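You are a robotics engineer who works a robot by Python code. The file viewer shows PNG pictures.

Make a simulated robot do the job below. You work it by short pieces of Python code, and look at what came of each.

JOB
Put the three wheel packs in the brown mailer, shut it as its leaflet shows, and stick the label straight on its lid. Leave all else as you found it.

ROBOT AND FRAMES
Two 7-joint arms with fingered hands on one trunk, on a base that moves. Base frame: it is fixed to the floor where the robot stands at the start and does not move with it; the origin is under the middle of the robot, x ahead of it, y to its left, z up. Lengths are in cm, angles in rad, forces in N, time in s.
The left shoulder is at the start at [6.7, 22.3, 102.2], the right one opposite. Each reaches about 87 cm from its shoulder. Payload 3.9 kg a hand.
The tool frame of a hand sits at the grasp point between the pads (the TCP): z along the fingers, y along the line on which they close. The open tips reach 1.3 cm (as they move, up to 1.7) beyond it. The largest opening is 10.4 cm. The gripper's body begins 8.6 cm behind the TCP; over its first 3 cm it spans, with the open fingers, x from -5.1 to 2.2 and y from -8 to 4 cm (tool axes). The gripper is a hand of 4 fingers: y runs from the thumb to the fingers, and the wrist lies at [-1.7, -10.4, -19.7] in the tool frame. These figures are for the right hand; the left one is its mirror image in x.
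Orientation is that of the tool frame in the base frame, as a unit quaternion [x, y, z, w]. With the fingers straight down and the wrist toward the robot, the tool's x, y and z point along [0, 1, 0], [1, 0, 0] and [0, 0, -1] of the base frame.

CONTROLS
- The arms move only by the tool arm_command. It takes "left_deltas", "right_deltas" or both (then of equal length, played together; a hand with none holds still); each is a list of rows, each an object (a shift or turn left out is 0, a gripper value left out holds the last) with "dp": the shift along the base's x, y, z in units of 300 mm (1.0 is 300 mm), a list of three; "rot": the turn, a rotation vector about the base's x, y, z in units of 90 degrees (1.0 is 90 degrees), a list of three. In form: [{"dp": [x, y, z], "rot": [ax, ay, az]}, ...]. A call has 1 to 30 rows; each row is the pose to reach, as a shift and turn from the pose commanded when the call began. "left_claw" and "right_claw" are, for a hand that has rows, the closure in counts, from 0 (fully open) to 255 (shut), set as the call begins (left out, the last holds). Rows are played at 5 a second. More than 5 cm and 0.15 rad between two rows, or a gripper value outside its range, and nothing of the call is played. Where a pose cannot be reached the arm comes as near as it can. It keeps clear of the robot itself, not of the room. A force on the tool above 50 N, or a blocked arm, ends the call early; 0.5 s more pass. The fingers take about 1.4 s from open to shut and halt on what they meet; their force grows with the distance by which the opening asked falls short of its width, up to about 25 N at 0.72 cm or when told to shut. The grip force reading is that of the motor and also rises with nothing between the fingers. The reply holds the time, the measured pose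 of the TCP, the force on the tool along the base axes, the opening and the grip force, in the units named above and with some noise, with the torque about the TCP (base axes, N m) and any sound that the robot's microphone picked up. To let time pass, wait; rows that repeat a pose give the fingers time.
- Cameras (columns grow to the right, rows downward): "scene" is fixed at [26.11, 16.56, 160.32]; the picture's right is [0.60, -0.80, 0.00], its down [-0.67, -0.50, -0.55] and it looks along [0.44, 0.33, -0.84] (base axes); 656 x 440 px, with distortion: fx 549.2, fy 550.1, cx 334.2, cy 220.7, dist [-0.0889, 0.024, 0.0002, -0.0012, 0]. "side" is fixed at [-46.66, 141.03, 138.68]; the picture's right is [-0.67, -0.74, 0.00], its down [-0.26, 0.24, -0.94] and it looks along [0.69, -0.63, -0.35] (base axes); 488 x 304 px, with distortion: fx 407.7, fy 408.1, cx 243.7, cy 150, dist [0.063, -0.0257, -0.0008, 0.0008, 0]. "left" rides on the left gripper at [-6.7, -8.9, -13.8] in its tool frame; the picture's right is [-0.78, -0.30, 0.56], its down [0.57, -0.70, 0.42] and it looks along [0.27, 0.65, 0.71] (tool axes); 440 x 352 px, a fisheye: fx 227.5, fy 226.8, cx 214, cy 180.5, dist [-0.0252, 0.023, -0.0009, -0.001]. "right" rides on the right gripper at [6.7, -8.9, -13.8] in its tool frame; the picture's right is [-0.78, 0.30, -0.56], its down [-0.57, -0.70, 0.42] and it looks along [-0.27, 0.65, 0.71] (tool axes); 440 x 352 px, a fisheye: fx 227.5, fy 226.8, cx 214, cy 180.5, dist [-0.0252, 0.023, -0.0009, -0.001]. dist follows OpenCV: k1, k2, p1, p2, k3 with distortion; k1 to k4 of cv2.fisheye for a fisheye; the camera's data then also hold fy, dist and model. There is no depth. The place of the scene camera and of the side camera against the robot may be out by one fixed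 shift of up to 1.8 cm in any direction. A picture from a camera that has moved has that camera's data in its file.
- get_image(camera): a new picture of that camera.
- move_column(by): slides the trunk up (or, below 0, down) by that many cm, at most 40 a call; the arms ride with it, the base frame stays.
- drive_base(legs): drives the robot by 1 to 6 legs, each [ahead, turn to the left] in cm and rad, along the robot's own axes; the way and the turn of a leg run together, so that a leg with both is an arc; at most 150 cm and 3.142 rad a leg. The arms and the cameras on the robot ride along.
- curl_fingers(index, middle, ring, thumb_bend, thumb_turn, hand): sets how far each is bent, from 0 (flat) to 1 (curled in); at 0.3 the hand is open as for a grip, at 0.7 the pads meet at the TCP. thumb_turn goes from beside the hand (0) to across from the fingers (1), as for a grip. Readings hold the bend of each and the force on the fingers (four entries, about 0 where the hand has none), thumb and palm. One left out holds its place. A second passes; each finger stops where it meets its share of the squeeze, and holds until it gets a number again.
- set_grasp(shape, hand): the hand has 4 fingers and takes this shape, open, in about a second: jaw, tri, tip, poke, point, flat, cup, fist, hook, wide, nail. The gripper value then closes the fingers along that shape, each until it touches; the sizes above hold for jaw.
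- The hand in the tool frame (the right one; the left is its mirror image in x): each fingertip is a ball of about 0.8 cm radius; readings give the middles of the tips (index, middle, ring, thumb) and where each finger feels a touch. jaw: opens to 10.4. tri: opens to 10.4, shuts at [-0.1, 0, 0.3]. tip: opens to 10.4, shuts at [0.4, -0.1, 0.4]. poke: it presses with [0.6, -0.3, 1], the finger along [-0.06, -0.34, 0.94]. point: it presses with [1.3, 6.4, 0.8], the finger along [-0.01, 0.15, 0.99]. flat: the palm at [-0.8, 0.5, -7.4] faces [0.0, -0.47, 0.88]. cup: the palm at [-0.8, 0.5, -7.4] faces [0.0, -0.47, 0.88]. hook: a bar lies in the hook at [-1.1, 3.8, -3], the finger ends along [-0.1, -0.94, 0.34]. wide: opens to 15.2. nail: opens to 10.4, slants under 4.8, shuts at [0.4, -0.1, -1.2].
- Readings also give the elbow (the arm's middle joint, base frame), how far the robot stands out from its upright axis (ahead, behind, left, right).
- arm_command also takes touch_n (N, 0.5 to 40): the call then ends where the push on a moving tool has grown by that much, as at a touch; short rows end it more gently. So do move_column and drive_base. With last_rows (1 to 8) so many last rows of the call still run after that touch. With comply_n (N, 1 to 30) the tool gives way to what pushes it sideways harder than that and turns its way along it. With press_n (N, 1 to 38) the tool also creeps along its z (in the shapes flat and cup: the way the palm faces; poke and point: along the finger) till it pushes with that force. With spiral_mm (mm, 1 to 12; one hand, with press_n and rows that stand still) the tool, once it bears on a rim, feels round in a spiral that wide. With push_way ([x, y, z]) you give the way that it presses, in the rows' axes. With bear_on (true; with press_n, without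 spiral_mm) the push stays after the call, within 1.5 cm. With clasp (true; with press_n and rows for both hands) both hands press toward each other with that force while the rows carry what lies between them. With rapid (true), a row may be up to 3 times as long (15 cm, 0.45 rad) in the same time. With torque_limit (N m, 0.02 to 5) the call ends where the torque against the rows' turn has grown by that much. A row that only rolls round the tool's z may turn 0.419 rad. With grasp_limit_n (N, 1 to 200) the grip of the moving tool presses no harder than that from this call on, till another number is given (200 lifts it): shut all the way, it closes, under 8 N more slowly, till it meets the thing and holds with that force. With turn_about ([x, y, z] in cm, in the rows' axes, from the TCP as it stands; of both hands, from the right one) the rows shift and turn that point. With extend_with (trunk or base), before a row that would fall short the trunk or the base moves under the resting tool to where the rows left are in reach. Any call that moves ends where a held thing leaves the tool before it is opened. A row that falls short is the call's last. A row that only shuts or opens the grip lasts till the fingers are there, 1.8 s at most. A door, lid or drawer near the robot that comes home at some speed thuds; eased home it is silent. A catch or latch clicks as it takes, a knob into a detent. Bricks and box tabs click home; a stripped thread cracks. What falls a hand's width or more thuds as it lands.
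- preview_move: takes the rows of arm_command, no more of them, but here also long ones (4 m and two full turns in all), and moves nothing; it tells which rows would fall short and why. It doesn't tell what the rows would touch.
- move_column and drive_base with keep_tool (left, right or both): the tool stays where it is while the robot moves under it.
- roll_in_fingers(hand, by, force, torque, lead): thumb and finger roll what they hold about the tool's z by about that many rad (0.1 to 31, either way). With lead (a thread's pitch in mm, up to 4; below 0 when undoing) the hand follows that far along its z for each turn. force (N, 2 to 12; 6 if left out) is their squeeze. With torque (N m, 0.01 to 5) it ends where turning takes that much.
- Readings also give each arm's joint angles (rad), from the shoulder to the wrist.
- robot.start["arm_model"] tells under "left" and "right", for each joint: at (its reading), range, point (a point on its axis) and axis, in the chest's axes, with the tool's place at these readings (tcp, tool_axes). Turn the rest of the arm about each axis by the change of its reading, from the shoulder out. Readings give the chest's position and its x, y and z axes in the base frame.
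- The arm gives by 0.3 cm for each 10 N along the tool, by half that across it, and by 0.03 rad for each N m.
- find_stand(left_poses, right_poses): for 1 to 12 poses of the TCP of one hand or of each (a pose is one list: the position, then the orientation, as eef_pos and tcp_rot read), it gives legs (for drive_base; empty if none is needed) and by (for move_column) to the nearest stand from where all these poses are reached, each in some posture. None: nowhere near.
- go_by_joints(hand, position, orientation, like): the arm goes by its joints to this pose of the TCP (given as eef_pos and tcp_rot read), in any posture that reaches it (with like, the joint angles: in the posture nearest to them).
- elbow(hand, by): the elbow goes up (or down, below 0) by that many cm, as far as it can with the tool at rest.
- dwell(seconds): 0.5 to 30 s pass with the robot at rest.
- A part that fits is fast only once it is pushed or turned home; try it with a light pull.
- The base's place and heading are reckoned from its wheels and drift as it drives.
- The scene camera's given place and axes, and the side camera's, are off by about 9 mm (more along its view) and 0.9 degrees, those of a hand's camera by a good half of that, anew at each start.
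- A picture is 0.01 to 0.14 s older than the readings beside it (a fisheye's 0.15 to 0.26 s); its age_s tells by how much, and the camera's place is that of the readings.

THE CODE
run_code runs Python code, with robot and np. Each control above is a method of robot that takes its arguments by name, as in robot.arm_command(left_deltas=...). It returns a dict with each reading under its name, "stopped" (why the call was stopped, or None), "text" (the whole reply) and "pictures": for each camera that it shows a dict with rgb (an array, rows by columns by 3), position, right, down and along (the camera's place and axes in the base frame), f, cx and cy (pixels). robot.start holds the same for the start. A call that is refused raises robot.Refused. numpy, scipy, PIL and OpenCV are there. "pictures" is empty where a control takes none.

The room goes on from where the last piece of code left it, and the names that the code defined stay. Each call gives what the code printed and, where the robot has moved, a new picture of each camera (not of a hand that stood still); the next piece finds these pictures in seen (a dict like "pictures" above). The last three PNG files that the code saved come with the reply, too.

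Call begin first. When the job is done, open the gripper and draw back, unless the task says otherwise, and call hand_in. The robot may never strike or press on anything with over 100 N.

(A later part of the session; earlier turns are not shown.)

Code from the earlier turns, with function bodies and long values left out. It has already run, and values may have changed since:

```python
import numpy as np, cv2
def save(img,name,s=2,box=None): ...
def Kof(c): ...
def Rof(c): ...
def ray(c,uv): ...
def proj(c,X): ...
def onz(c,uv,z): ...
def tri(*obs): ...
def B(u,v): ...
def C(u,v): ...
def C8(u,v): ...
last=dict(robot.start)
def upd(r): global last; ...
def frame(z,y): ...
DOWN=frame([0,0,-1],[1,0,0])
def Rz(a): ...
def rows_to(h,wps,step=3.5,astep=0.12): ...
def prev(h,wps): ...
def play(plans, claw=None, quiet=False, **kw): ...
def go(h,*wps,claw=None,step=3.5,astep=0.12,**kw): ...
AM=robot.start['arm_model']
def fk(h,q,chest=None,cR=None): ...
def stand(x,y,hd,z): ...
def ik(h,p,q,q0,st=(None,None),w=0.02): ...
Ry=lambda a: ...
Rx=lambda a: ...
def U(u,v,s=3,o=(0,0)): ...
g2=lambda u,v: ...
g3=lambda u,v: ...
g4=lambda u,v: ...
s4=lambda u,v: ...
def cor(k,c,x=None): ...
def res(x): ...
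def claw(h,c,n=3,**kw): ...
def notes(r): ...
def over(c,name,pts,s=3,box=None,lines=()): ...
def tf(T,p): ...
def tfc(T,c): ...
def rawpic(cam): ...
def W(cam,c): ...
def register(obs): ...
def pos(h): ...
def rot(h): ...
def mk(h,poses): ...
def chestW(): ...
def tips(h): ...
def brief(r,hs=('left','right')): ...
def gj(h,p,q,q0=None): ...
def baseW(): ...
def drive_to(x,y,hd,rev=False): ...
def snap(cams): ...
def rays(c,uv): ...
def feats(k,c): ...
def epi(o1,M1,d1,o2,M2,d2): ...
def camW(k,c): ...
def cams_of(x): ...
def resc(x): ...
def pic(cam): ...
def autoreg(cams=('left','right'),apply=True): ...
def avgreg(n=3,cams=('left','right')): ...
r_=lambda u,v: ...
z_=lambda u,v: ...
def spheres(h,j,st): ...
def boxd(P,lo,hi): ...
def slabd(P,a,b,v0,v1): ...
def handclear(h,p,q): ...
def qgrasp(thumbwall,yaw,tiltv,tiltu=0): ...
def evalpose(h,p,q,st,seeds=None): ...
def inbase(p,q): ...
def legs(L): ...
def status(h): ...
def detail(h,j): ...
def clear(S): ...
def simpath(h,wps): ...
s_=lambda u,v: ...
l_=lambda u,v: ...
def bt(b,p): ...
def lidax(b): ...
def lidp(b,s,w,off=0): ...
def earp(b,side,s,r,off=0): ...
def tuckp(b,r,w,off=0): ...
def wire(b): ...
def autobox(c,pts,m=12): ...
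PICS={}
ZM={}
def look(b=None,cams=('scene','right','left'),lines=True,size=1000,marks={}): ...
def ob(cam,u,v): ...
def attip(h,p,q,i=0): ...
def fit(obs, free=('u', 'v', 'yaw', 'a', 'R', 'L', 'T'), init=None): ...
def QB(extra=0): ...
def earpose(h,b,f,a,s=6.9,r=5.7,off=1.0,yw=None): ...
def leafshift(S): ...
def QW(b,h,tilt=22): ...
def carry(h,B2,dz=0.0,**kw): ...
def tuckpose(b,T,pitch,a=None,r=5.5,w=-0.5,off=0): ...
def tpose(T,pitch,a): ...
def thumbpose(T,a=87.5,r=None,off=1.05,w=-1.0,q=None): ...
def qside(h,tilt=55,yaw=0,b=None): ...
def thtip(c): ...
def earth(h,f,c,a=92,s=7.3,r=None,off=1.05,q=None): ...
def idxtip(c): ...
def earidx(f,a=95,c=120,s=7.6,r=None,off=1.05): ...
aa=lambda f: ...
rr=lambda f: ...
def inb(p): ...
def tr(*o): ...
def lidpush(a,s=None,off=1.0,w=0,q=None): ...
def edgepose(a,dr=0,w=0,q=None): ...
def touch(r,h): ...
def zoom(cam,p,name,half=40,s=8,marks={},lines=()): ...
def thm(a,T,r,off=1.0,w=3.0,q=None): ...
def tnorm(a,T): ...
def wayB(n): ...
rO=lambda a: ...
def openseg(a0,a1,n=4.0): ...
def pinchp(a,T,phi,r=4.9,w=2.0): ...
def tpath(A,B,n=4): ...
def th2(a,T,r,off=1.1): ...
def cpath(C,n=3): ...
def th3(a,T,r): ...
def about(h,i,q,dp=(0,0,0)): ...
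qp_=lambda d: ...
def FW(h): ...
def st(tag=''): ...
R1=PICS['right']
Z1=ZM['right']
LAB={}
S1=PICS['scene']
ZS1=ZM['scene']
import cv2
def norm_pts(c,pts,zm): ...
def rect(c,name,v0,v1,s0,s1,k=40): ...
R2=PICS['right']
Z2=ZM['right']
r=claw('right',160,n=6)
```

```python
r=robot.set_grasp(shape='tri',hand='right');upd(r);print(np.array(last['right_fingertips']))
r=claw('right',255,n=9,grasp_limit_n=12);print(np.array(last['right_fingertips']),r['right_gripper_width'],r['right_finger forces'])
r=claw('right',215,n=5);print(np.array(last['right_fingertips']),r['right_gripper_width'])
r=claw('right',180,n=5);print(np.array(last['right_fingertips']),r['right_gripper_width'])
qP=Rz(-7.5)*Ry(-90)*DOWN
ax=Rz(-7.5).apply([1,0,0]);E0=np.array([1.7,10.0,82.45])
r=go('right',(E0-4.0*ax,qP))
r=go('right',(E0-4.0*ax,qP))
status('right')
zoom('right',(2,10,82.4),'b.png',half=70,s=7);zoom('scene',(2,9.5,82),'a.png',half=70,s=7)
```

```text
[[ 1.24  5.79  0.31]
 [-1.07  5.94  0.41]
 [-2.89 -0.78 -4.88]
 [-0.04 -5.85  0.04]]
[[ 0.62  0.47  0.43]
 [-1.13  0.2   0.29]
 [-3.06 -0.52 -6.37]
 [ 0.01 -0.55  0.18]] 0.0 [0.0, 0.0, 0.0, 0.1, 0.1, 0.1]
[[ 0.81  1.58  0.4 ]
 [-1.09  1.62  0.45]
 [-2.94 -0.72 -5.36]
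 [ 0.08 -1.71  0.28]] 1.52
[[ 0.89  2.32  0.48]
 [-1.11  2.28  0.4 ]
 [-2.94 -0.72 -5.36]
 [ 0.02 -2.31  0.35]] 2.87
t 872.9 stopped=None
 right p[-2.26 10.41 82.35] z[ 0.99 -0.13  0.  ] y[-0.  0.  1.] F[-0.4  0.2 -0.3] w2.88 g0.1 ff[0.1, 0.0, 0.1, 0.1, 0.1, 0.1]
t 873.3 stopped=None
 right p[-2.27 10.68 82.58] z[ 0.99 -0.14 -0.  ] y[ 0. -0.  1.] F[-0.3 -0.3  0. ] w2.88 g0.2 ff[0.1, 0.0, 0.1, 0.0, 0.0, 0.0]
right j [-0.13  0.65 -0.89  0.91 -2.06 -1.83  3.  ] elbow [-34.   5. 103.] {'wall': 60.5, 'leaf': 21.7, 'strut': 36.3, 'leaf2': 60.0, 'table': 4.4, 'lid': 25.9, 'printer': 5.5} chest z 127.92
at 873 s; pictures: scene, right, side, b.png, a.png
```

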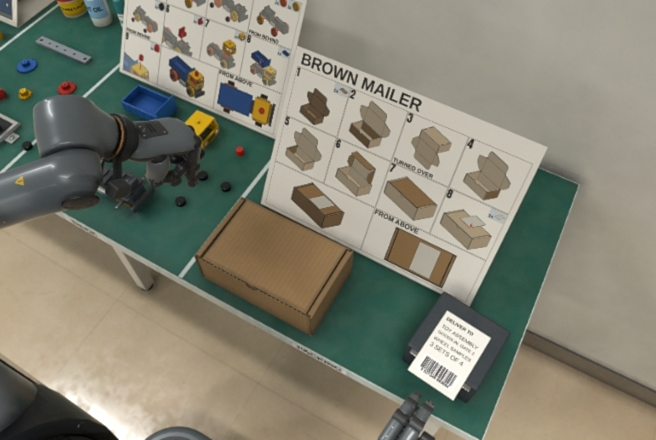

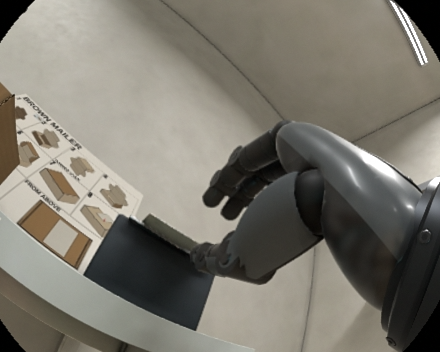

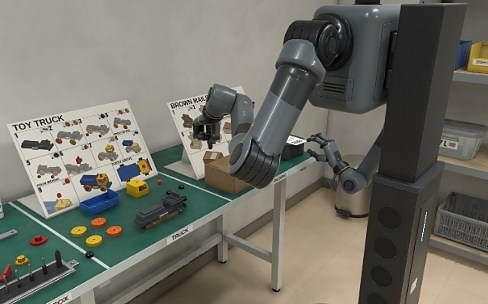

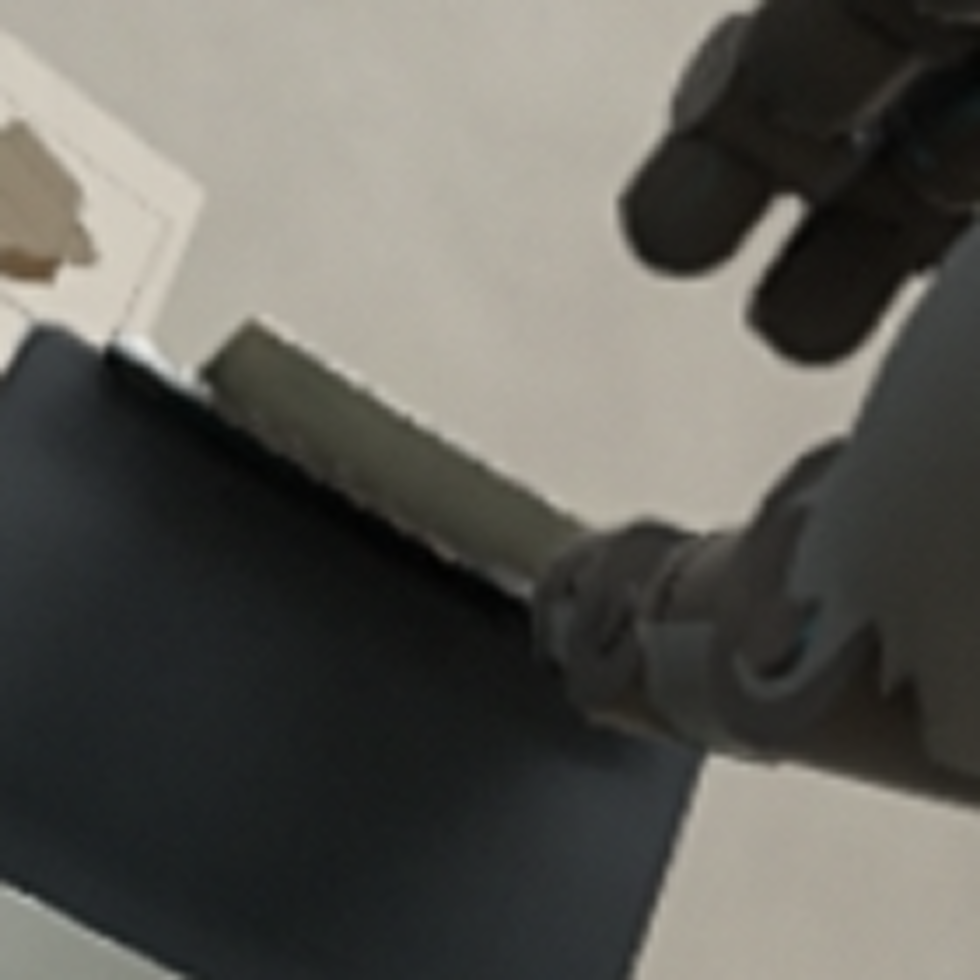

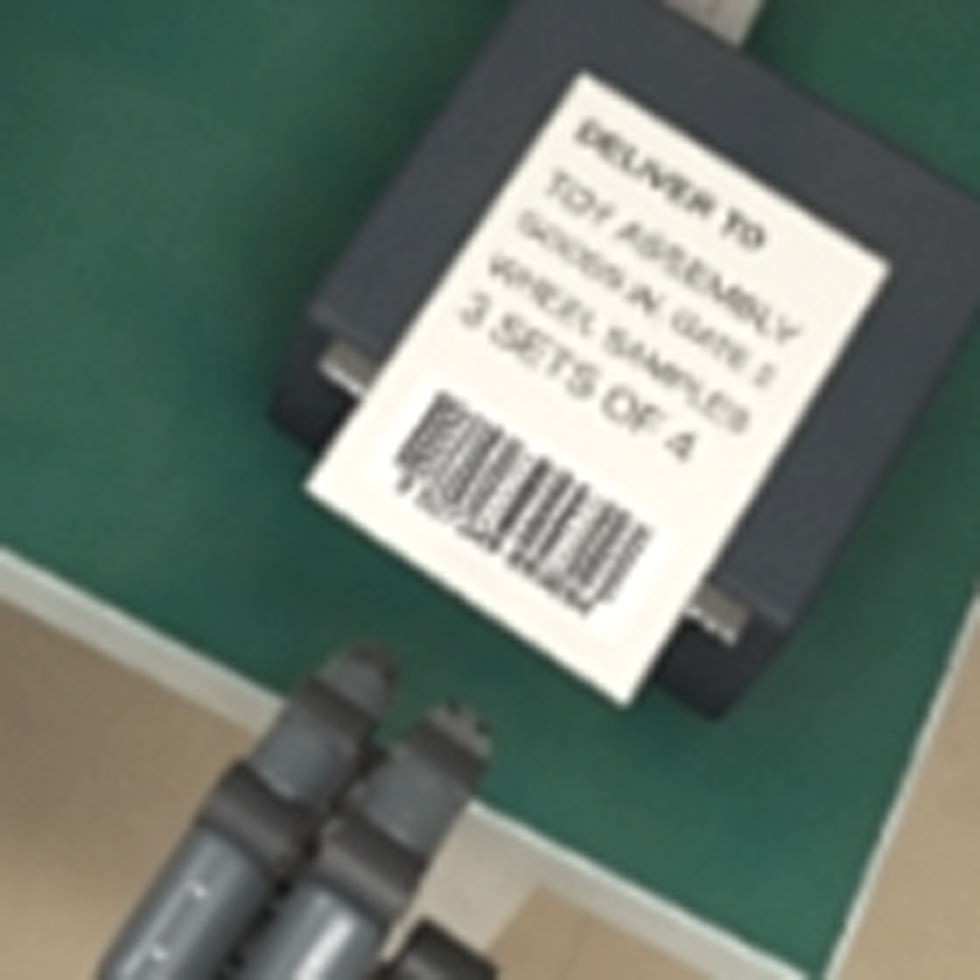

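```python
R3=PICS['right'];Z3=ZM['right']
print(tri((R3,U(255,316,*Z3)),(R1,U(258,454,*Z1))), tri((R3,U(255,316,*Z3)),(S1,U(221,573,*ZS1))), tri((R3,U(255,316,*Z3)),(R2,U(325,278,*Z2))))
print(onz(R3,U(255,316,*Z3),82.35),onz(R3,U(198,376,*Z3),82.35),onz(R3,U(590,522,*Z3),82.35))
print(AM['right']['range'])
G=E0+0.9*ax
prev('right',[(G,qP),(G+[0,0,3],qP),(G+[-2,0,7],Rz(-7.5)*Ry(-80)*DOWN),((2,25,91),Rz(-3)*Ry(-75)*DOWN),((4,39,90),Ry(-72)*DOWN),((4,39,86),Ry(-72)*DOWN)])
simpath('right',[(G,qP),(G+[0,0,3],qP),(G+[-2,0,7],Rz(-7.5)*Ry(-80)*DOWN),((2,25,91),Rz(-3)*Ry(-75)*DOWN),((4,39,90),Ry(-72)*DOWN),((4,39,86),Ry(-72)*DOWN)])
```

```text
(array([ 2.22, 13.66, 82.55]), [0.29, 0.29]) (array([ 2.09, 13.99, 82.56]), [0.01, 0.01]) (array([ 1.87, 13.92, 82.39]), [0.13, 0.13])
[ 1.68 14.09 82.35] [ 4.14 13.69 82.35] [ 0.93  9.23 82.35]
[[-1.15192, 2.96706], [-0.40143, 2.56563], [-2.56563, 2.56563], [0.03491, 2.51327], [-2.86234, 2.86234], [-2.00713, 2.00713], [-3.00197, 3.00197]]
every row is in reach
right fingertips at the last pose, as now bent (base frame): [[50.6, 46.1, 88.0], [50.8, 44.1, 88.0], [44.7, 41.4, 86.9], [49.2, 45.0, 83.6]]
[ 2.6  9.9 82.4] e0.3 [ 0.17  0.72 -1.42  0.85 -1.59 -1.95  2.95] [-26.   4. 105.] {'wall': 55.8, 'leaf': 17.1, 'strut': 31.7}
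[ 2.6  9.9 85.4] e0.0 [ 0.17  0.82 -1.42  1.01 -1.6  -1.94  2.91] [-27.   1. 107.] {'wall': 55.7, 'leaf': 17.6, 'strut': 31.2}
[ 0.6  9.9 89.4] e0.0 [ 0.14  1.1  -1.46  1.46 -1.57 -1.83  2.74] [-28.  -4. 112.] {'wall': 57.5, 'leaf': 21.7, 'strut': 31.6}
[ 0.9 13.7 89.8] e0.0 [ 0.16  1.07 -1.47  1.52 -1.59 -1.79  2.65] [-28.  -3. 112.] {'wall': 57.1, 'leaf': 21.7, 'strut': 30.8}
[ 1.3 17.4 90.2] e0.0 [ 0.18  1.03 -1.48  1.57 -1.6  -1.76  2.56] [-27.  -3. 111.] {'wall': 56.6, 'leaf': 21.7, 'strut': 30.4}
[ 1.6 21.2 90.6] e0.0 [ 0.2   0.98 -1.49  1.61 -1.61 -1.73  2.48] [-26.  -2. 110.] {'wall': 56.2, 'leaf': 21.7, 'strut': 30.2}
[ 2. 25. 91.] e0.0 [ 0.22  0.92 -1.5   1.64 -1.61 -1.69  2.4 ] [-26.  -0. 109.] {'wall': 55.7, 'leaf': 21.7, 'strut': 30.1}
[ 2.7 29.7 90.7] e0.0 [ 0.24  0.8  -1.5   1.61 -1.61 -1.66  2.32] [-25.   2. 107.] {'wall': 55.0, 'leaf': 21.0, 'strut': 30.4}
[ 3.3 34.3 90.3] e0.0 [ 0.27  0.68 -1.51  1.56 -1.6  -1.62  2.26] [-24.   5. 105.] {'wall': 54.2, 'leaf': 20.4, 'strut': 28.9}
[ 4. 39. 90.] e0.0 [ 0.29  0.56 -1.51  1.49 -1.58 -1.59  2.2 ] [-23.   8. 103.] {'wall': 53.5, 'leaf': 19.7, 'strut': 27.4}
[ 4. 39. 86.] e0.0 [ 0.27  0.48 -1.52  1.31 -1.6  -1.61  2.31] [-23.  10. 102.] {'wall': 53.5, 'leaf': 18.0, 'strut': 27.8}
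at 873 s; pictures: scene, side
```

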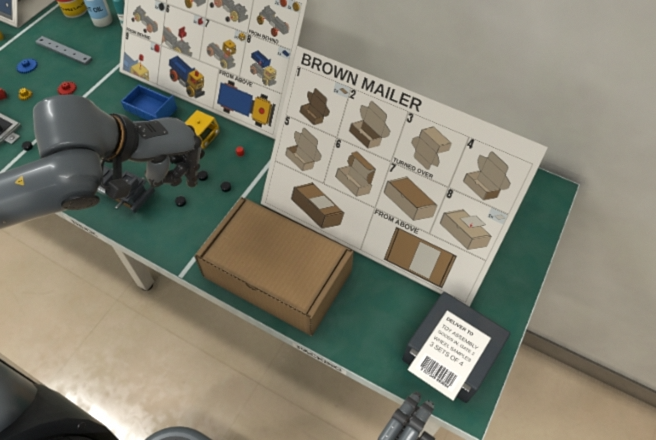

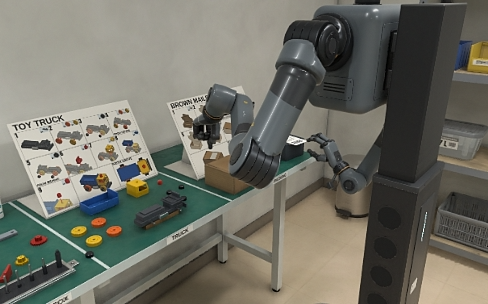

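```python
r=robot.move_column(by=-6,keep_tool='both');upd(r);brief(r);status('right');status('left')
E0=np.array([1.55,10.08,82.45]);G=E0+0.9*ax
r=go('right',(E0-1.5*ax,qP),step=1.0)
r=go('right',(G,qP),step=0.6,touch_n=2.5)
r=upd(robot.dwell(seconds=0.6));brief(r,['right']);status('right')
zoom('right',(2,10,82.4),'b.png',half=60,s=8);zoom('scene',(4,9.5,82),'a.png',half=70,s=7)
```

```text
t 874.8 stopped=None
 left p[10.07 56.14 92.07] z[ 0.08 -0.03 -1.  ] y[ 0.93 -0.35  0.08] F[1.5 0.3 0.1] w0.00 g0.0 ff[0.0, 0.0, 0.0, 0.0, 0.0, 0.0]
 right p[-2.38 10.5  82.61] z[ 0.99 -0.14 -0.  ] y[ 0. -0.  1.] F[0.4 0.9 0. ] w2.88 g0.0 ff[0.1, 0.0, 0.0, 0.1, 0.0, 0.0]
right j [-0.21  0.85 -0.91  1.25 -2.   -1.77  2.85] elbow [-36.   1. 102.] {'wall': 60.5, 'leaf': 21.7, 'strut': 36.3, 'leaf2': 59.9, 'table': 4.4, 'lid': 25.9, 'printer': 5.5} chest z 122.23
left j [ 0.05  0.71 -0.53  2.35  0.29 -1.28  0.55] elbow [-26.  83.  99.] {'wall': 39.9, 'leaf': 12.5, 'strut': 17.9, 'leaf2': 27.5, 'table': 17.9, 'lid': 0.7, 'printer': 37.6} chest z 122.23
t 875.7 stopped=None
 right p[ 0.17 10.3  82.5 ] z[ 0.99 -0.13  0.  ] y[-0.  0.  1.] F[-0.6 -0.4 -0.3] w2.88 g0.0 ff[0.0, 0.1, 0.0, 0.1, 0.0, 0.0]
t 877.0 stopped=None
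 right p[ 2.46 10.02 82.37] z[ 0.99 -0.13 -0.  ] y[ 0. -0.  1.] F[-0.5 -0.1 -0.6] w2.88 g0.1 ff[0.0, 0.0, 0.0, 0.0, 0.0, 0.0]
t 877.6 stopped=None
 right p[ 2.44 10.03 82.37] z[ 0.99 -0.13 -0.  ] y[ 0.   -0.01  1.  ] F[ 0.7 -0.3  0.4] w2.88 g0.2 ff[0.1, 0.0, 0.0, 0.0, 0.0, 0.0]
right j [-0.11  0.81 -0.9   1.17 -1.99 -1.7   2.9 ] elbow [-33.   1. 101.] {'wall': 55.6, 'leaf': 16.9, 'strut': 31.8, 'leaf2': 57.1, 'table': 1.6, 'lid': 22.2, 'printer': 0.6} chest z 122.23
at 878 s; pictures: scene, right, side, b.png, a.png
```

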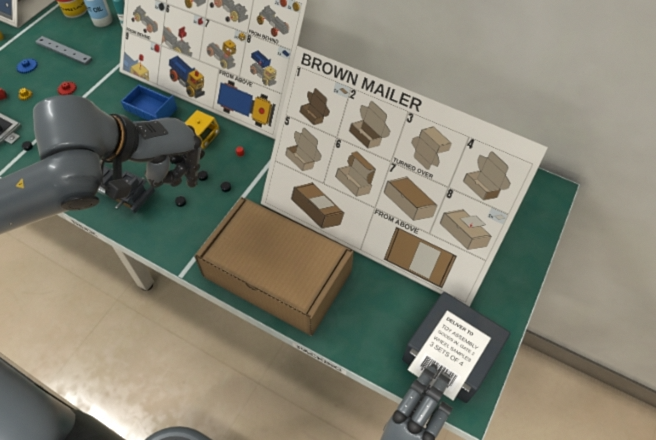

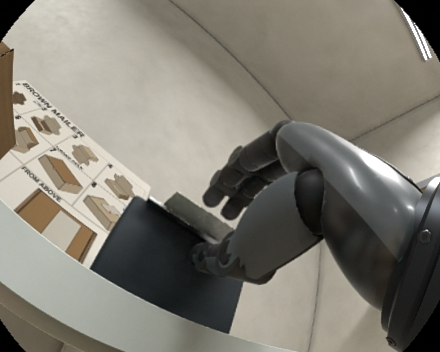

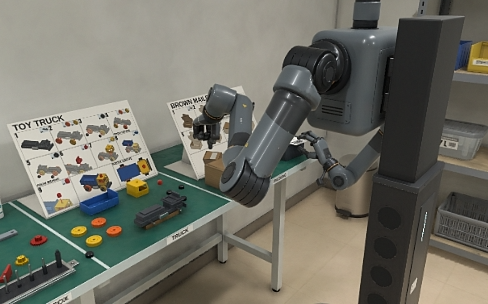

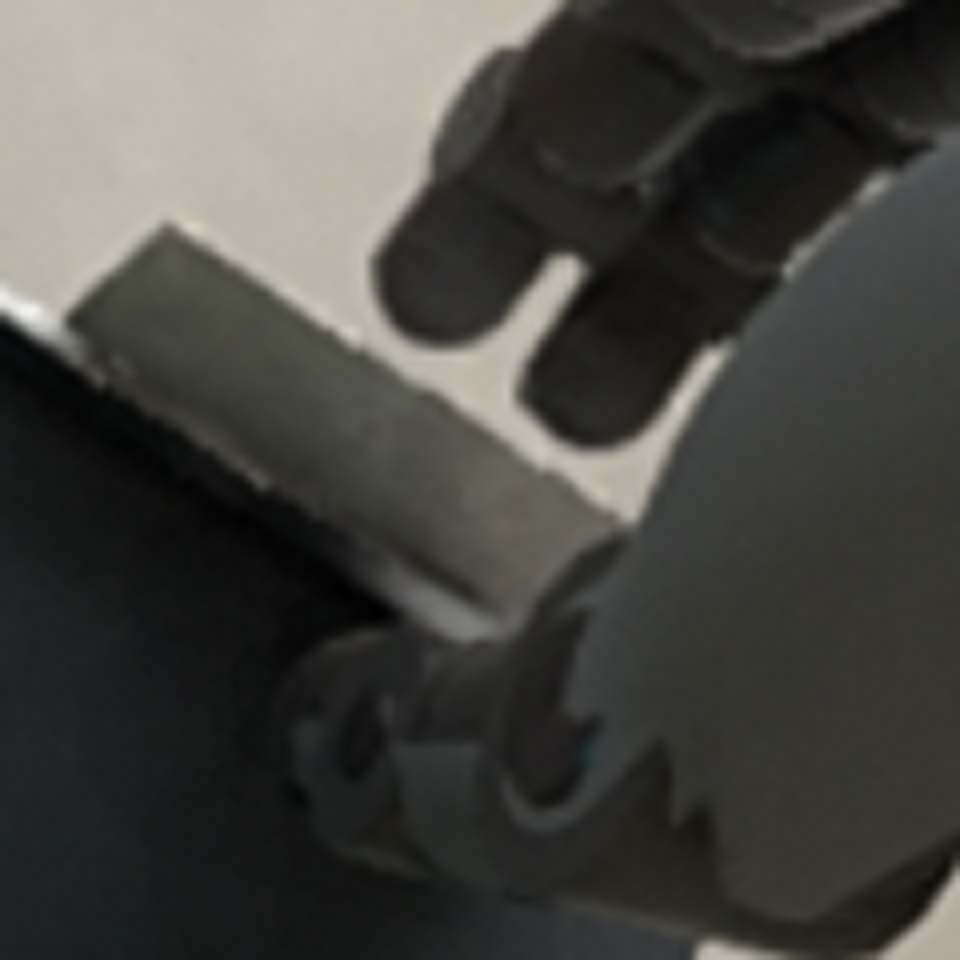

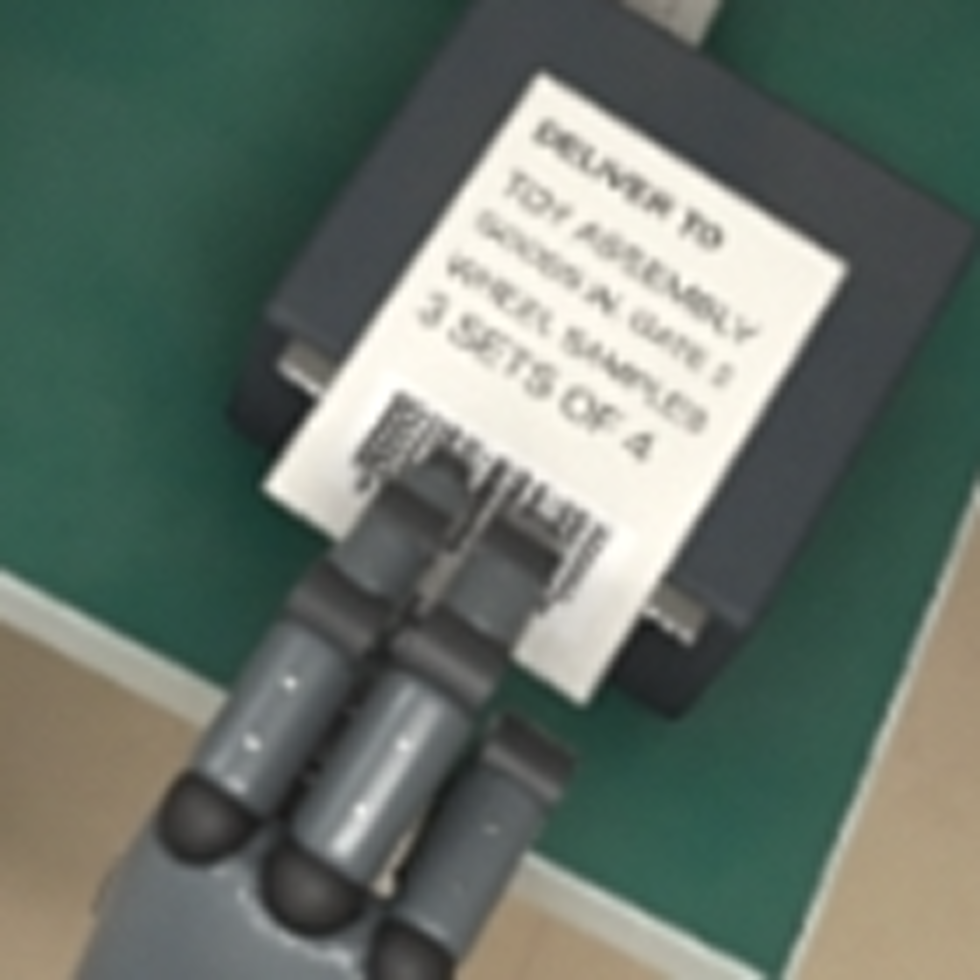

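```python
r=claw('right',222,n=4,grasp_limit_n=7);brief(r,['right'])
r=claw('right',255,n=10,grasp_limit_n=7);brief(r,['right']);print(np.array(last['right_fingertips']));print(r['text'][-900:])
zoom('right',(2,10,82.4),'b.png',half=60,s=8);zoom('scene',(4,9.5,82),'a.png',half=70,s=7)
```

```text
t 879.0 stopped=None
 right p[ 2.44 10.03 82.37] z[ 0.99 -0.13 -0.  ] y[ 0. -0.  1.] F[-0.9  0.2  0.5] w1.41 g0.0 ff[0.0, 0.0, 0.0, 0.1, 0.0, 0.1]
t 881.6 stopped=None
 right p[ 2.37 10.11 82.5 ] z[ 0.99 -0.13  0.  ] y[-0.   -0.01  1.  ] F[-0.   0.7  4.8] w0.00 g6.9 ff[3.3, 4.8, 0.1, 0.0, 4.3, 0.1]
[[ 0.74  0.7   0.42]
 [-1.09  0.64  0.46]
 [-3.04 -0.54 -6.39]
 [-0.01 -0.6   0.17]]
0.499, 0.502, 0.498]
right_wrist_force: [-0.1, 0.7, 4.8]
right_mean force: [-0.51, 0.1, 2.89]
right_wrist_torque: [-0.07, -0.07, 0.01]
right_gripper_width: 0.0
right_gripper_force: 6.9
right_shape: tri
right_bend: [0.7, 0.7, 1.0, 0.71, 1.0]
right_finger forces: [3.3, 4.8, 0.1, 0.0, 4.3, 0.1]
right_fingertips: [[0.74, 0.7, 0.42], [-1.09, 0.64, 0.46], [-3.04, -0.54, -6.39], [-0.01, -0.6, 0.17]]
right_touch: [[0.68, 0.09, 0.38], [-1.12, 0.07, 0.51], -, [-0.01, -0.04, 0.16]]
right_joint angles: [-0.108, 0.817, -0.895, 1.175, -1.986, -1.702, 2.894]
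right_elbow: [17.85, 2.99, 100.76]
right joints allow a turn about the tool's z of: [0.175, -2.443]
trunk travel left (down, up): [-67.3, 26.7]
robot x, y, heading: [7.58, 43.97, 0.112]
stands out: [52.4, 24.0, 47.6, 49.4]
chest position: [7.46, 43.8, 122.24]
chest axes: [[0.9939, 0.1103, 0.0004], [-0.1103, 0.9939, -0.0002], [-0.0004, 0.0002, 1.0]]
at 882 s; pictures: scene, right, side, b.png, a.png
```

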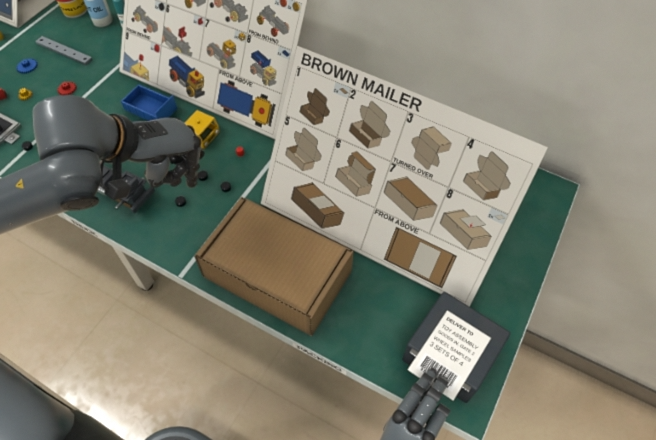

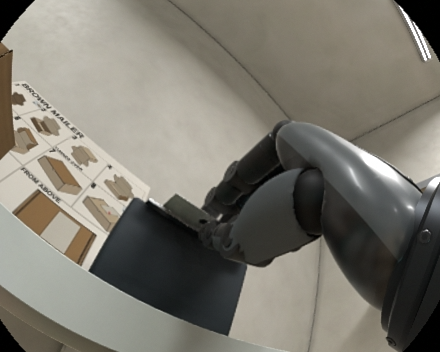

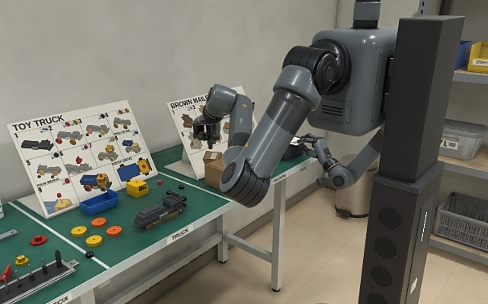

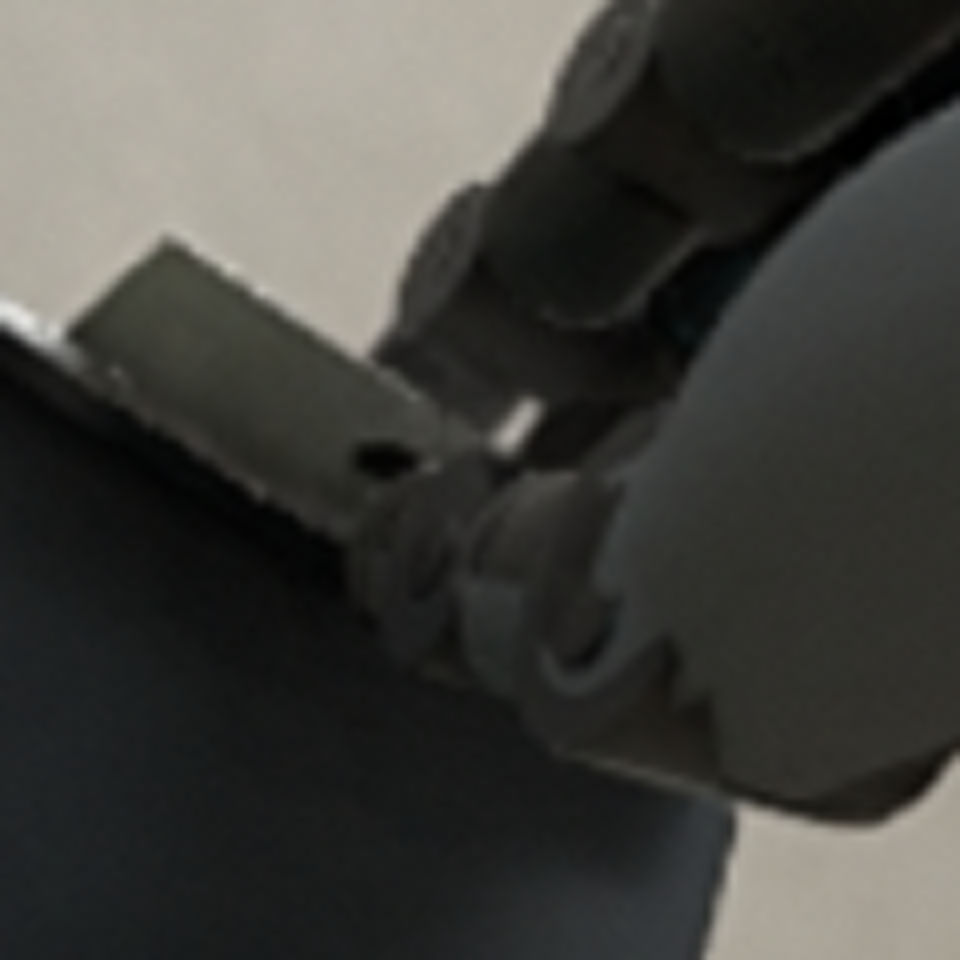

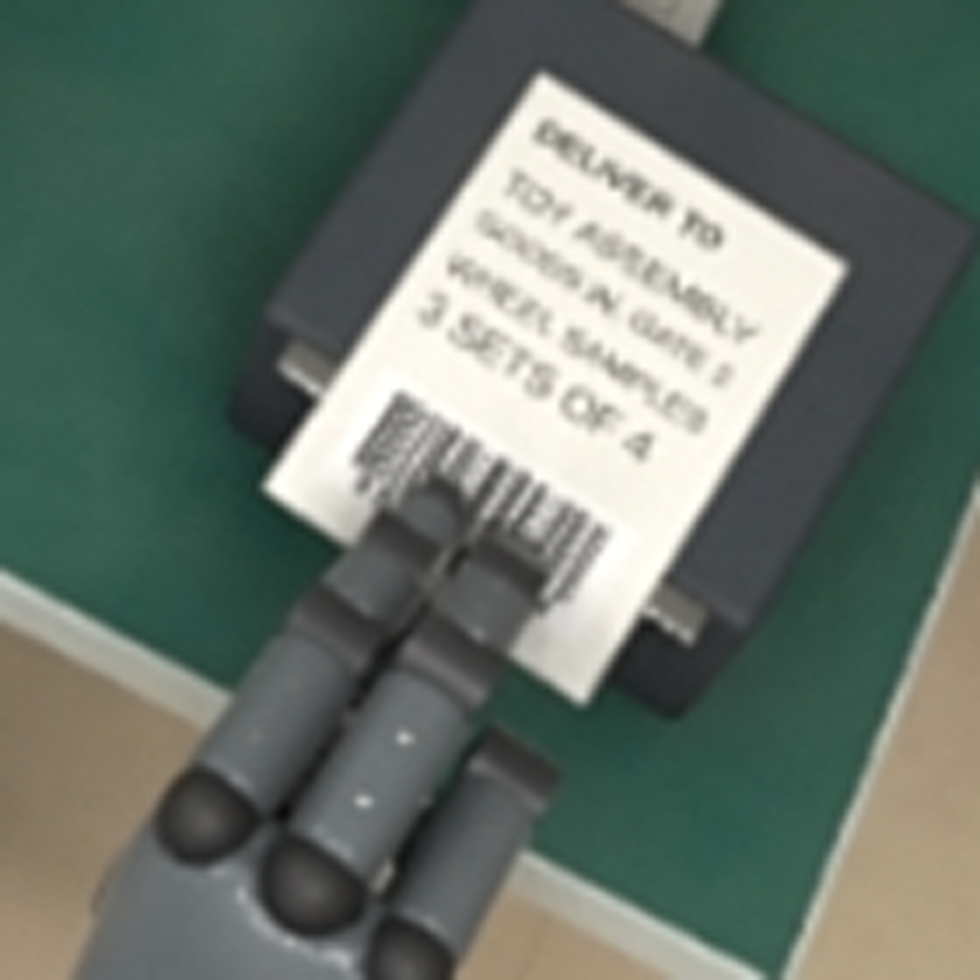

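```python
p0=pos('right')
def sr(tag=''):
    print(tag,pos('right'),FW('right'),np.round(last['right_wrist_torque'],2),last['right_finger forces'],last.get('right_touch'),[l for l in last['text'].split('\n') if 'sound' in l or 'heard' in l])
for dz in [0.2,0.45,0.8,1.3]:
    r=play({'right':[(p0+[0,0,dz],qP)]*3},quiet=True);sr(dz)
    if r['stopped'] or np.linalg.norm(FW('right'))>8: print(r['stopped']);break
zoom('right',(5,10,83),'b.png',half=60,s=8);zoom('scene',(4,9.5,82),'a.png',half=70,s=7)
```

```text
0.2 [ 2.48 10.   82.6 ] [-0.6 -0.   0.4] [ 0.   -0.05 -0.01] [2.7, 3.6, 0.0, 0.0, 6.0, 0.1] [[0.71, 0.07, 0.37], [-1.1, 0.0, 0.45], None, [0.1, -0.1, 0.22]] []
0.45 [ 2.52 10.17 82.96] [-0.6 -0.3 -0.4] [ 0.   -0.02 -0.01] [3.2, 3.2, 0.0, 0.0, 6.1, 0.0] [[0.81, -0.03, 0.45], [-1.14, -0.06, 0.38], None, [0.01, -0.13, 0.22]] []
0.8 [ 2.2  10.07 83.33] [-0.   0.4  0.1] [ 0.01  0.02 -0.01] [3.3, 3.0, 0.0, 0.0, 6.2, 0.0] [[0.84, 0.0, 0.46], [-1.04, -0.09, 0.36], None, [0.02, -0.15, 0.17]] []
1.3 [ 2.18 10.13 83.78] [-0.3  0.2 -1. ] [-0.02 -0.01 -0.06] [3.5, 3.2, 0.1, 0.0, 6.5, 0.0] [[0.84, 0.02, 0.38], [-1.08, -0.06, 0.23], None, [-0.04, -0.15, 0.26]] []
at 884 s; pictures: scene, right, side, b.png, a.png
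```

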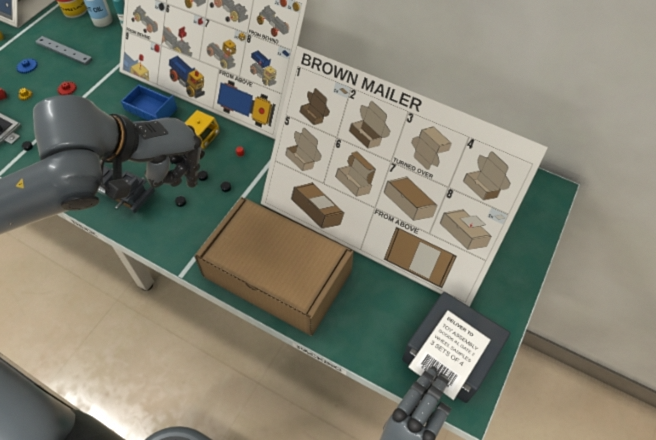

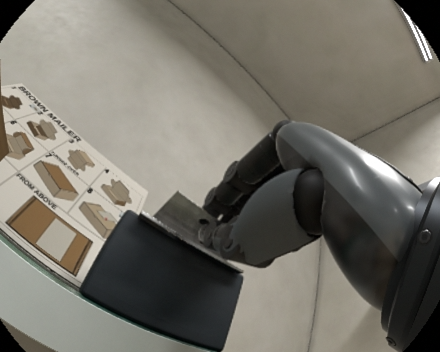

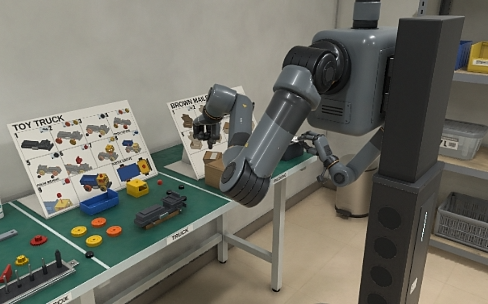

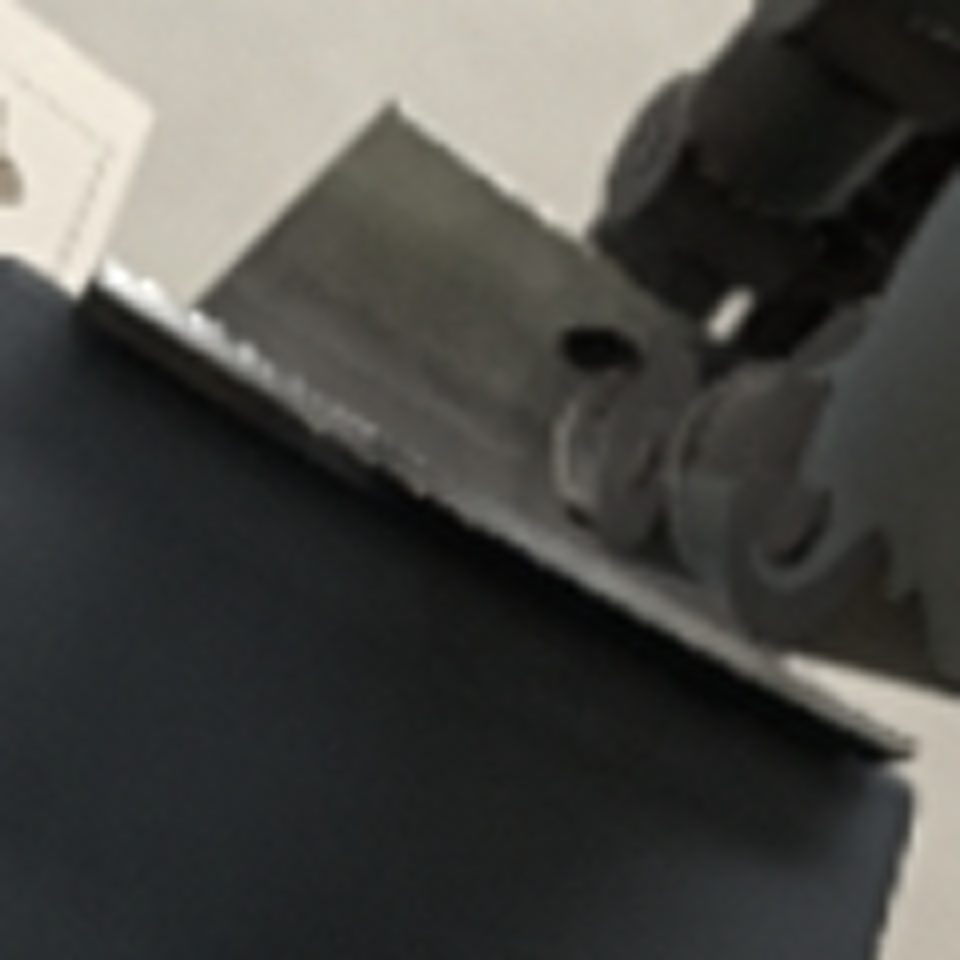

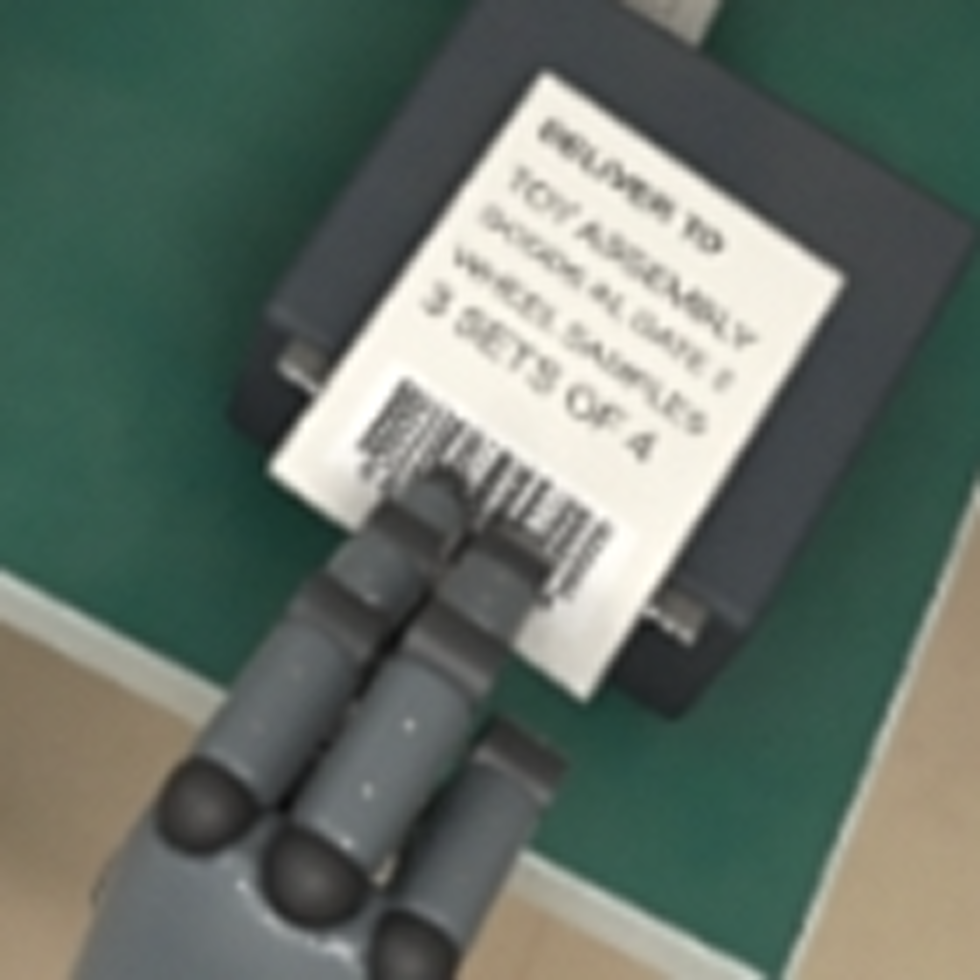

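```python
r=go('right',(p0+[0,0,3],qP),step=0.5);sr()
r=go('right',(p0+[-0.5,0,6.5],qP),step=0.9);sr()
r=upd(robot.dwell(seconds=1.0));sr()
zoom('right',pos('right')+[4,0,-1],'b.png',half=70,s=7);zoom('scene',pos('right')+[4,0,-1],'a.png',half=70,s=7);zoom('left',pos('right')+[4,0,-1],'c.png',half=60,s=7)
```

```text
t 885.5 stopped=None
 right p[ 2.54 10.1  85.26] z[ 0.99 -0.13 -0.  ] y[ 0. -0.  1.] F[-0.  -0.1 -0.1] w0.00 g6.6 ff[3.6, 3.0, 0.0, 0.1, 6.5, 0.1]
 [ 2.54 10.1  85.26] [-0.  -0.1 -0.1] [ 0.    0.01 -0.03] [3.6, 3.0, 0.0, 0.1, 6.5, 0.1] [[0.77, 0.06, 0.4], [-1.16, -0.04, 0.36], None, [-0.1, -0.12, 0.3]] []
t 886.9 stopped=None
 right p[ 1.68 10.18 89.2 ] z[ 0.99 -0.13  0.  ] y[-0.    0.01  1.  ] F[0.2 0.2 1.2] w0.00 g7.1 ff[3.6, 2.5, 0.0, 0.1, 6.2, 0.0]
 [ 1.68 10.18 89.2 ] [0.2 0.2 1.2] [0.01 0.04 0.04] [3.6, 2.5, 0.0, 0.1, 6.2, 0.0] [[0.73, -0.04, 0.28], [-1.07, -0.07, 0.34], None, [-0.17, 0.04, 0.3]] []
 [ 1.7  10.21 89.18] [0.3 0.4 1.1] [-0.01  0.01  0.  ] [3.6, 2.4, 0.0, 0.1, 6.2, 0.0] [[0.74, 0.06, 0.31], [-1.09, -0.02, 0.42], None, [-0.07, 0.01, 0.31]] []
at 888 s; pictures: scene, right, side, b.png, a.png, c.png
```

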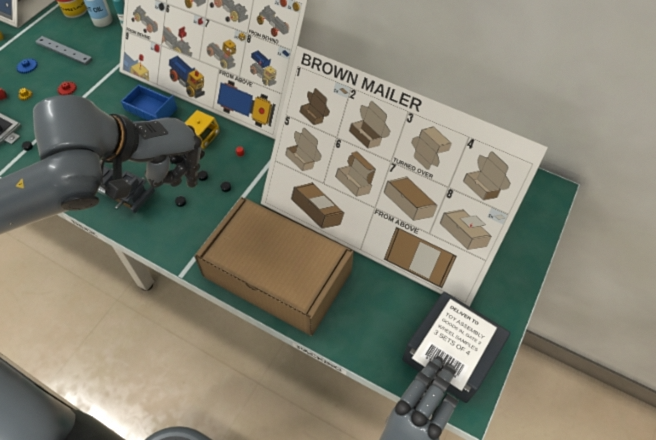

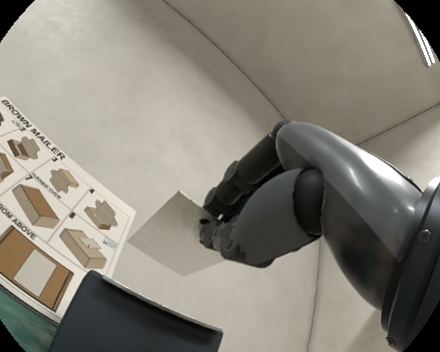

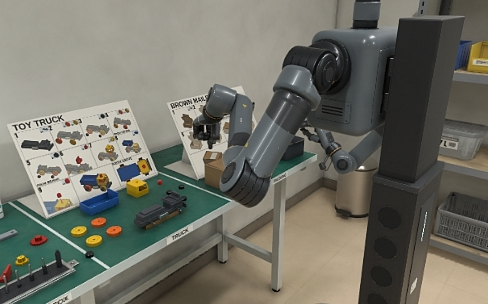

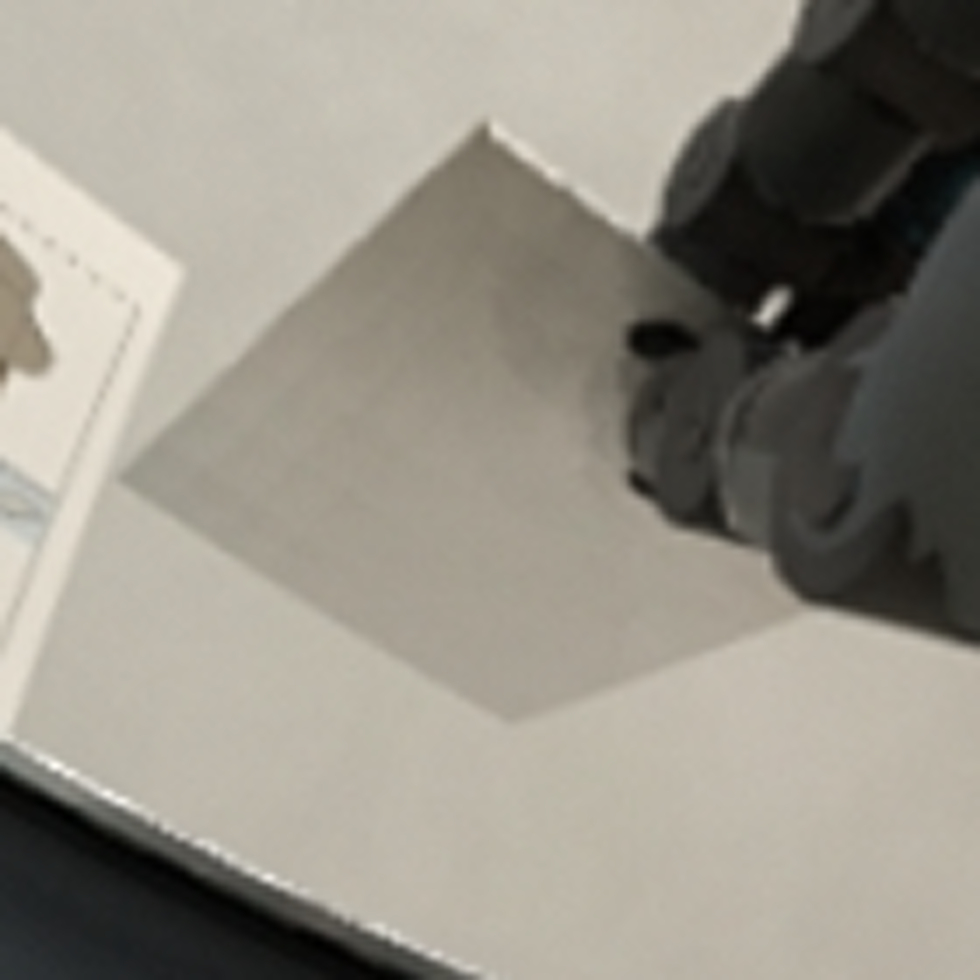

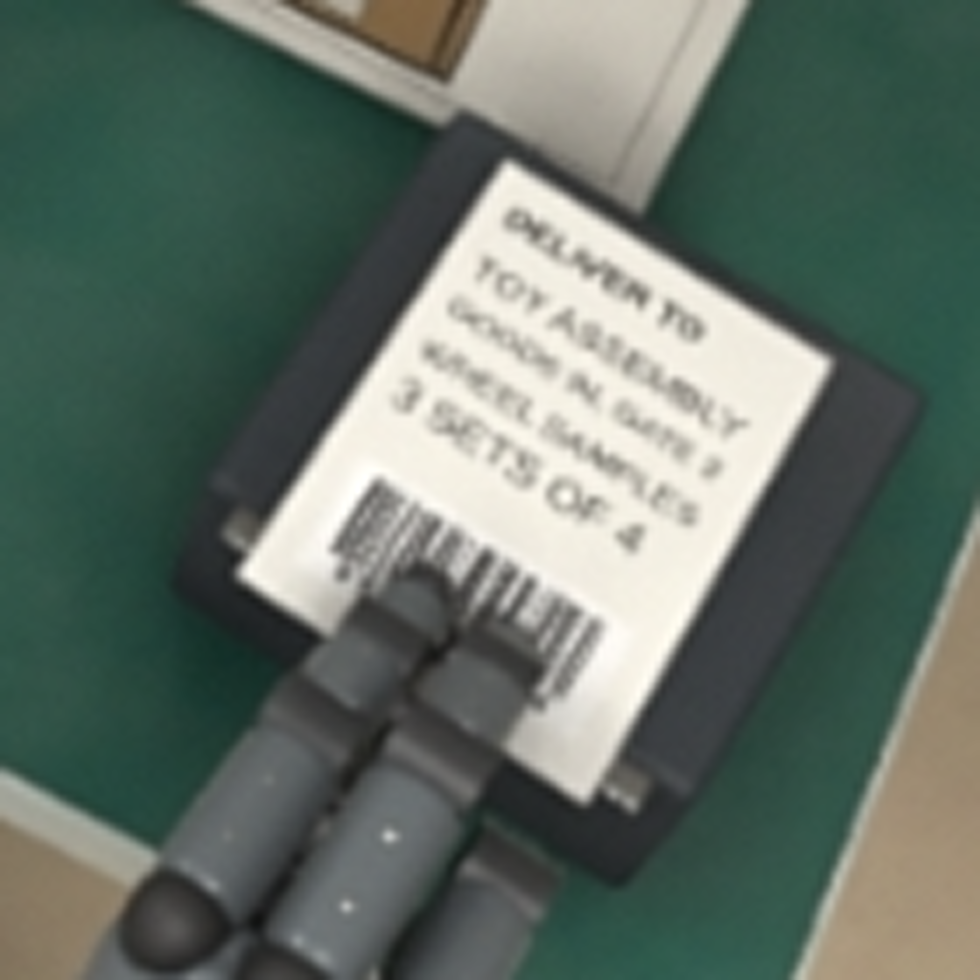

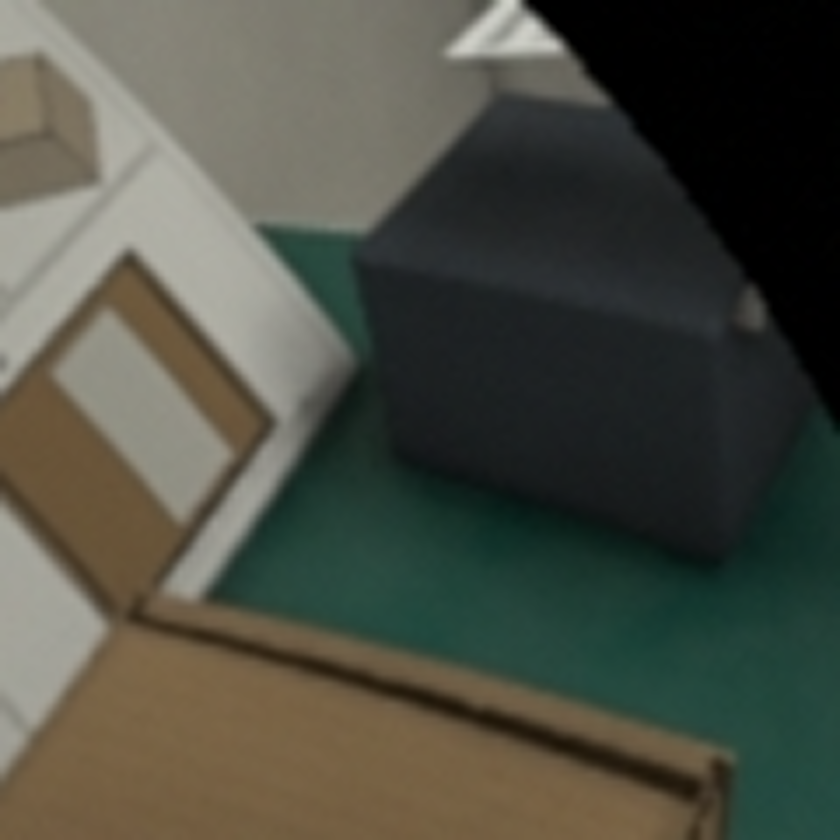

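```python
LT={}
for n,a,b in [('FL',(236,576),(488,120)),('BL',(507,158),(117,480)),('BR',(836,360),(510,724))]:
    p,e=tr(('scene',)+a,('right',)+b);LT[n]=rot('right').inv().apply(p-pos('right'));print(n,p,e,LT[n].round(2))
zoom('scene',(9,41,82),'a.png',half=84,s=6)
zoom('left',(9,41,82),'c.png',half=100,s=5)
print(ZM)
```

```text
FL [ 1.39 14.02 89.41] [0.01, 0.01] [ 3.74  0.24 -0.8 ]
BL [12.78 12.77 87.87] [0.01, 0.01] [ 3.97 -1.32 10.65]
BR [11.94  5.19 87.68] [0.04, 0.04] [-3.66 -1.54 10.8 ]
{'scene': (6, (189, 171)), 'right': (7, (110, 173)), 'left': (5, (240, 54)), 'side': (8, (141, 133))}
at 888 s; pictures: a.png, c.png
```

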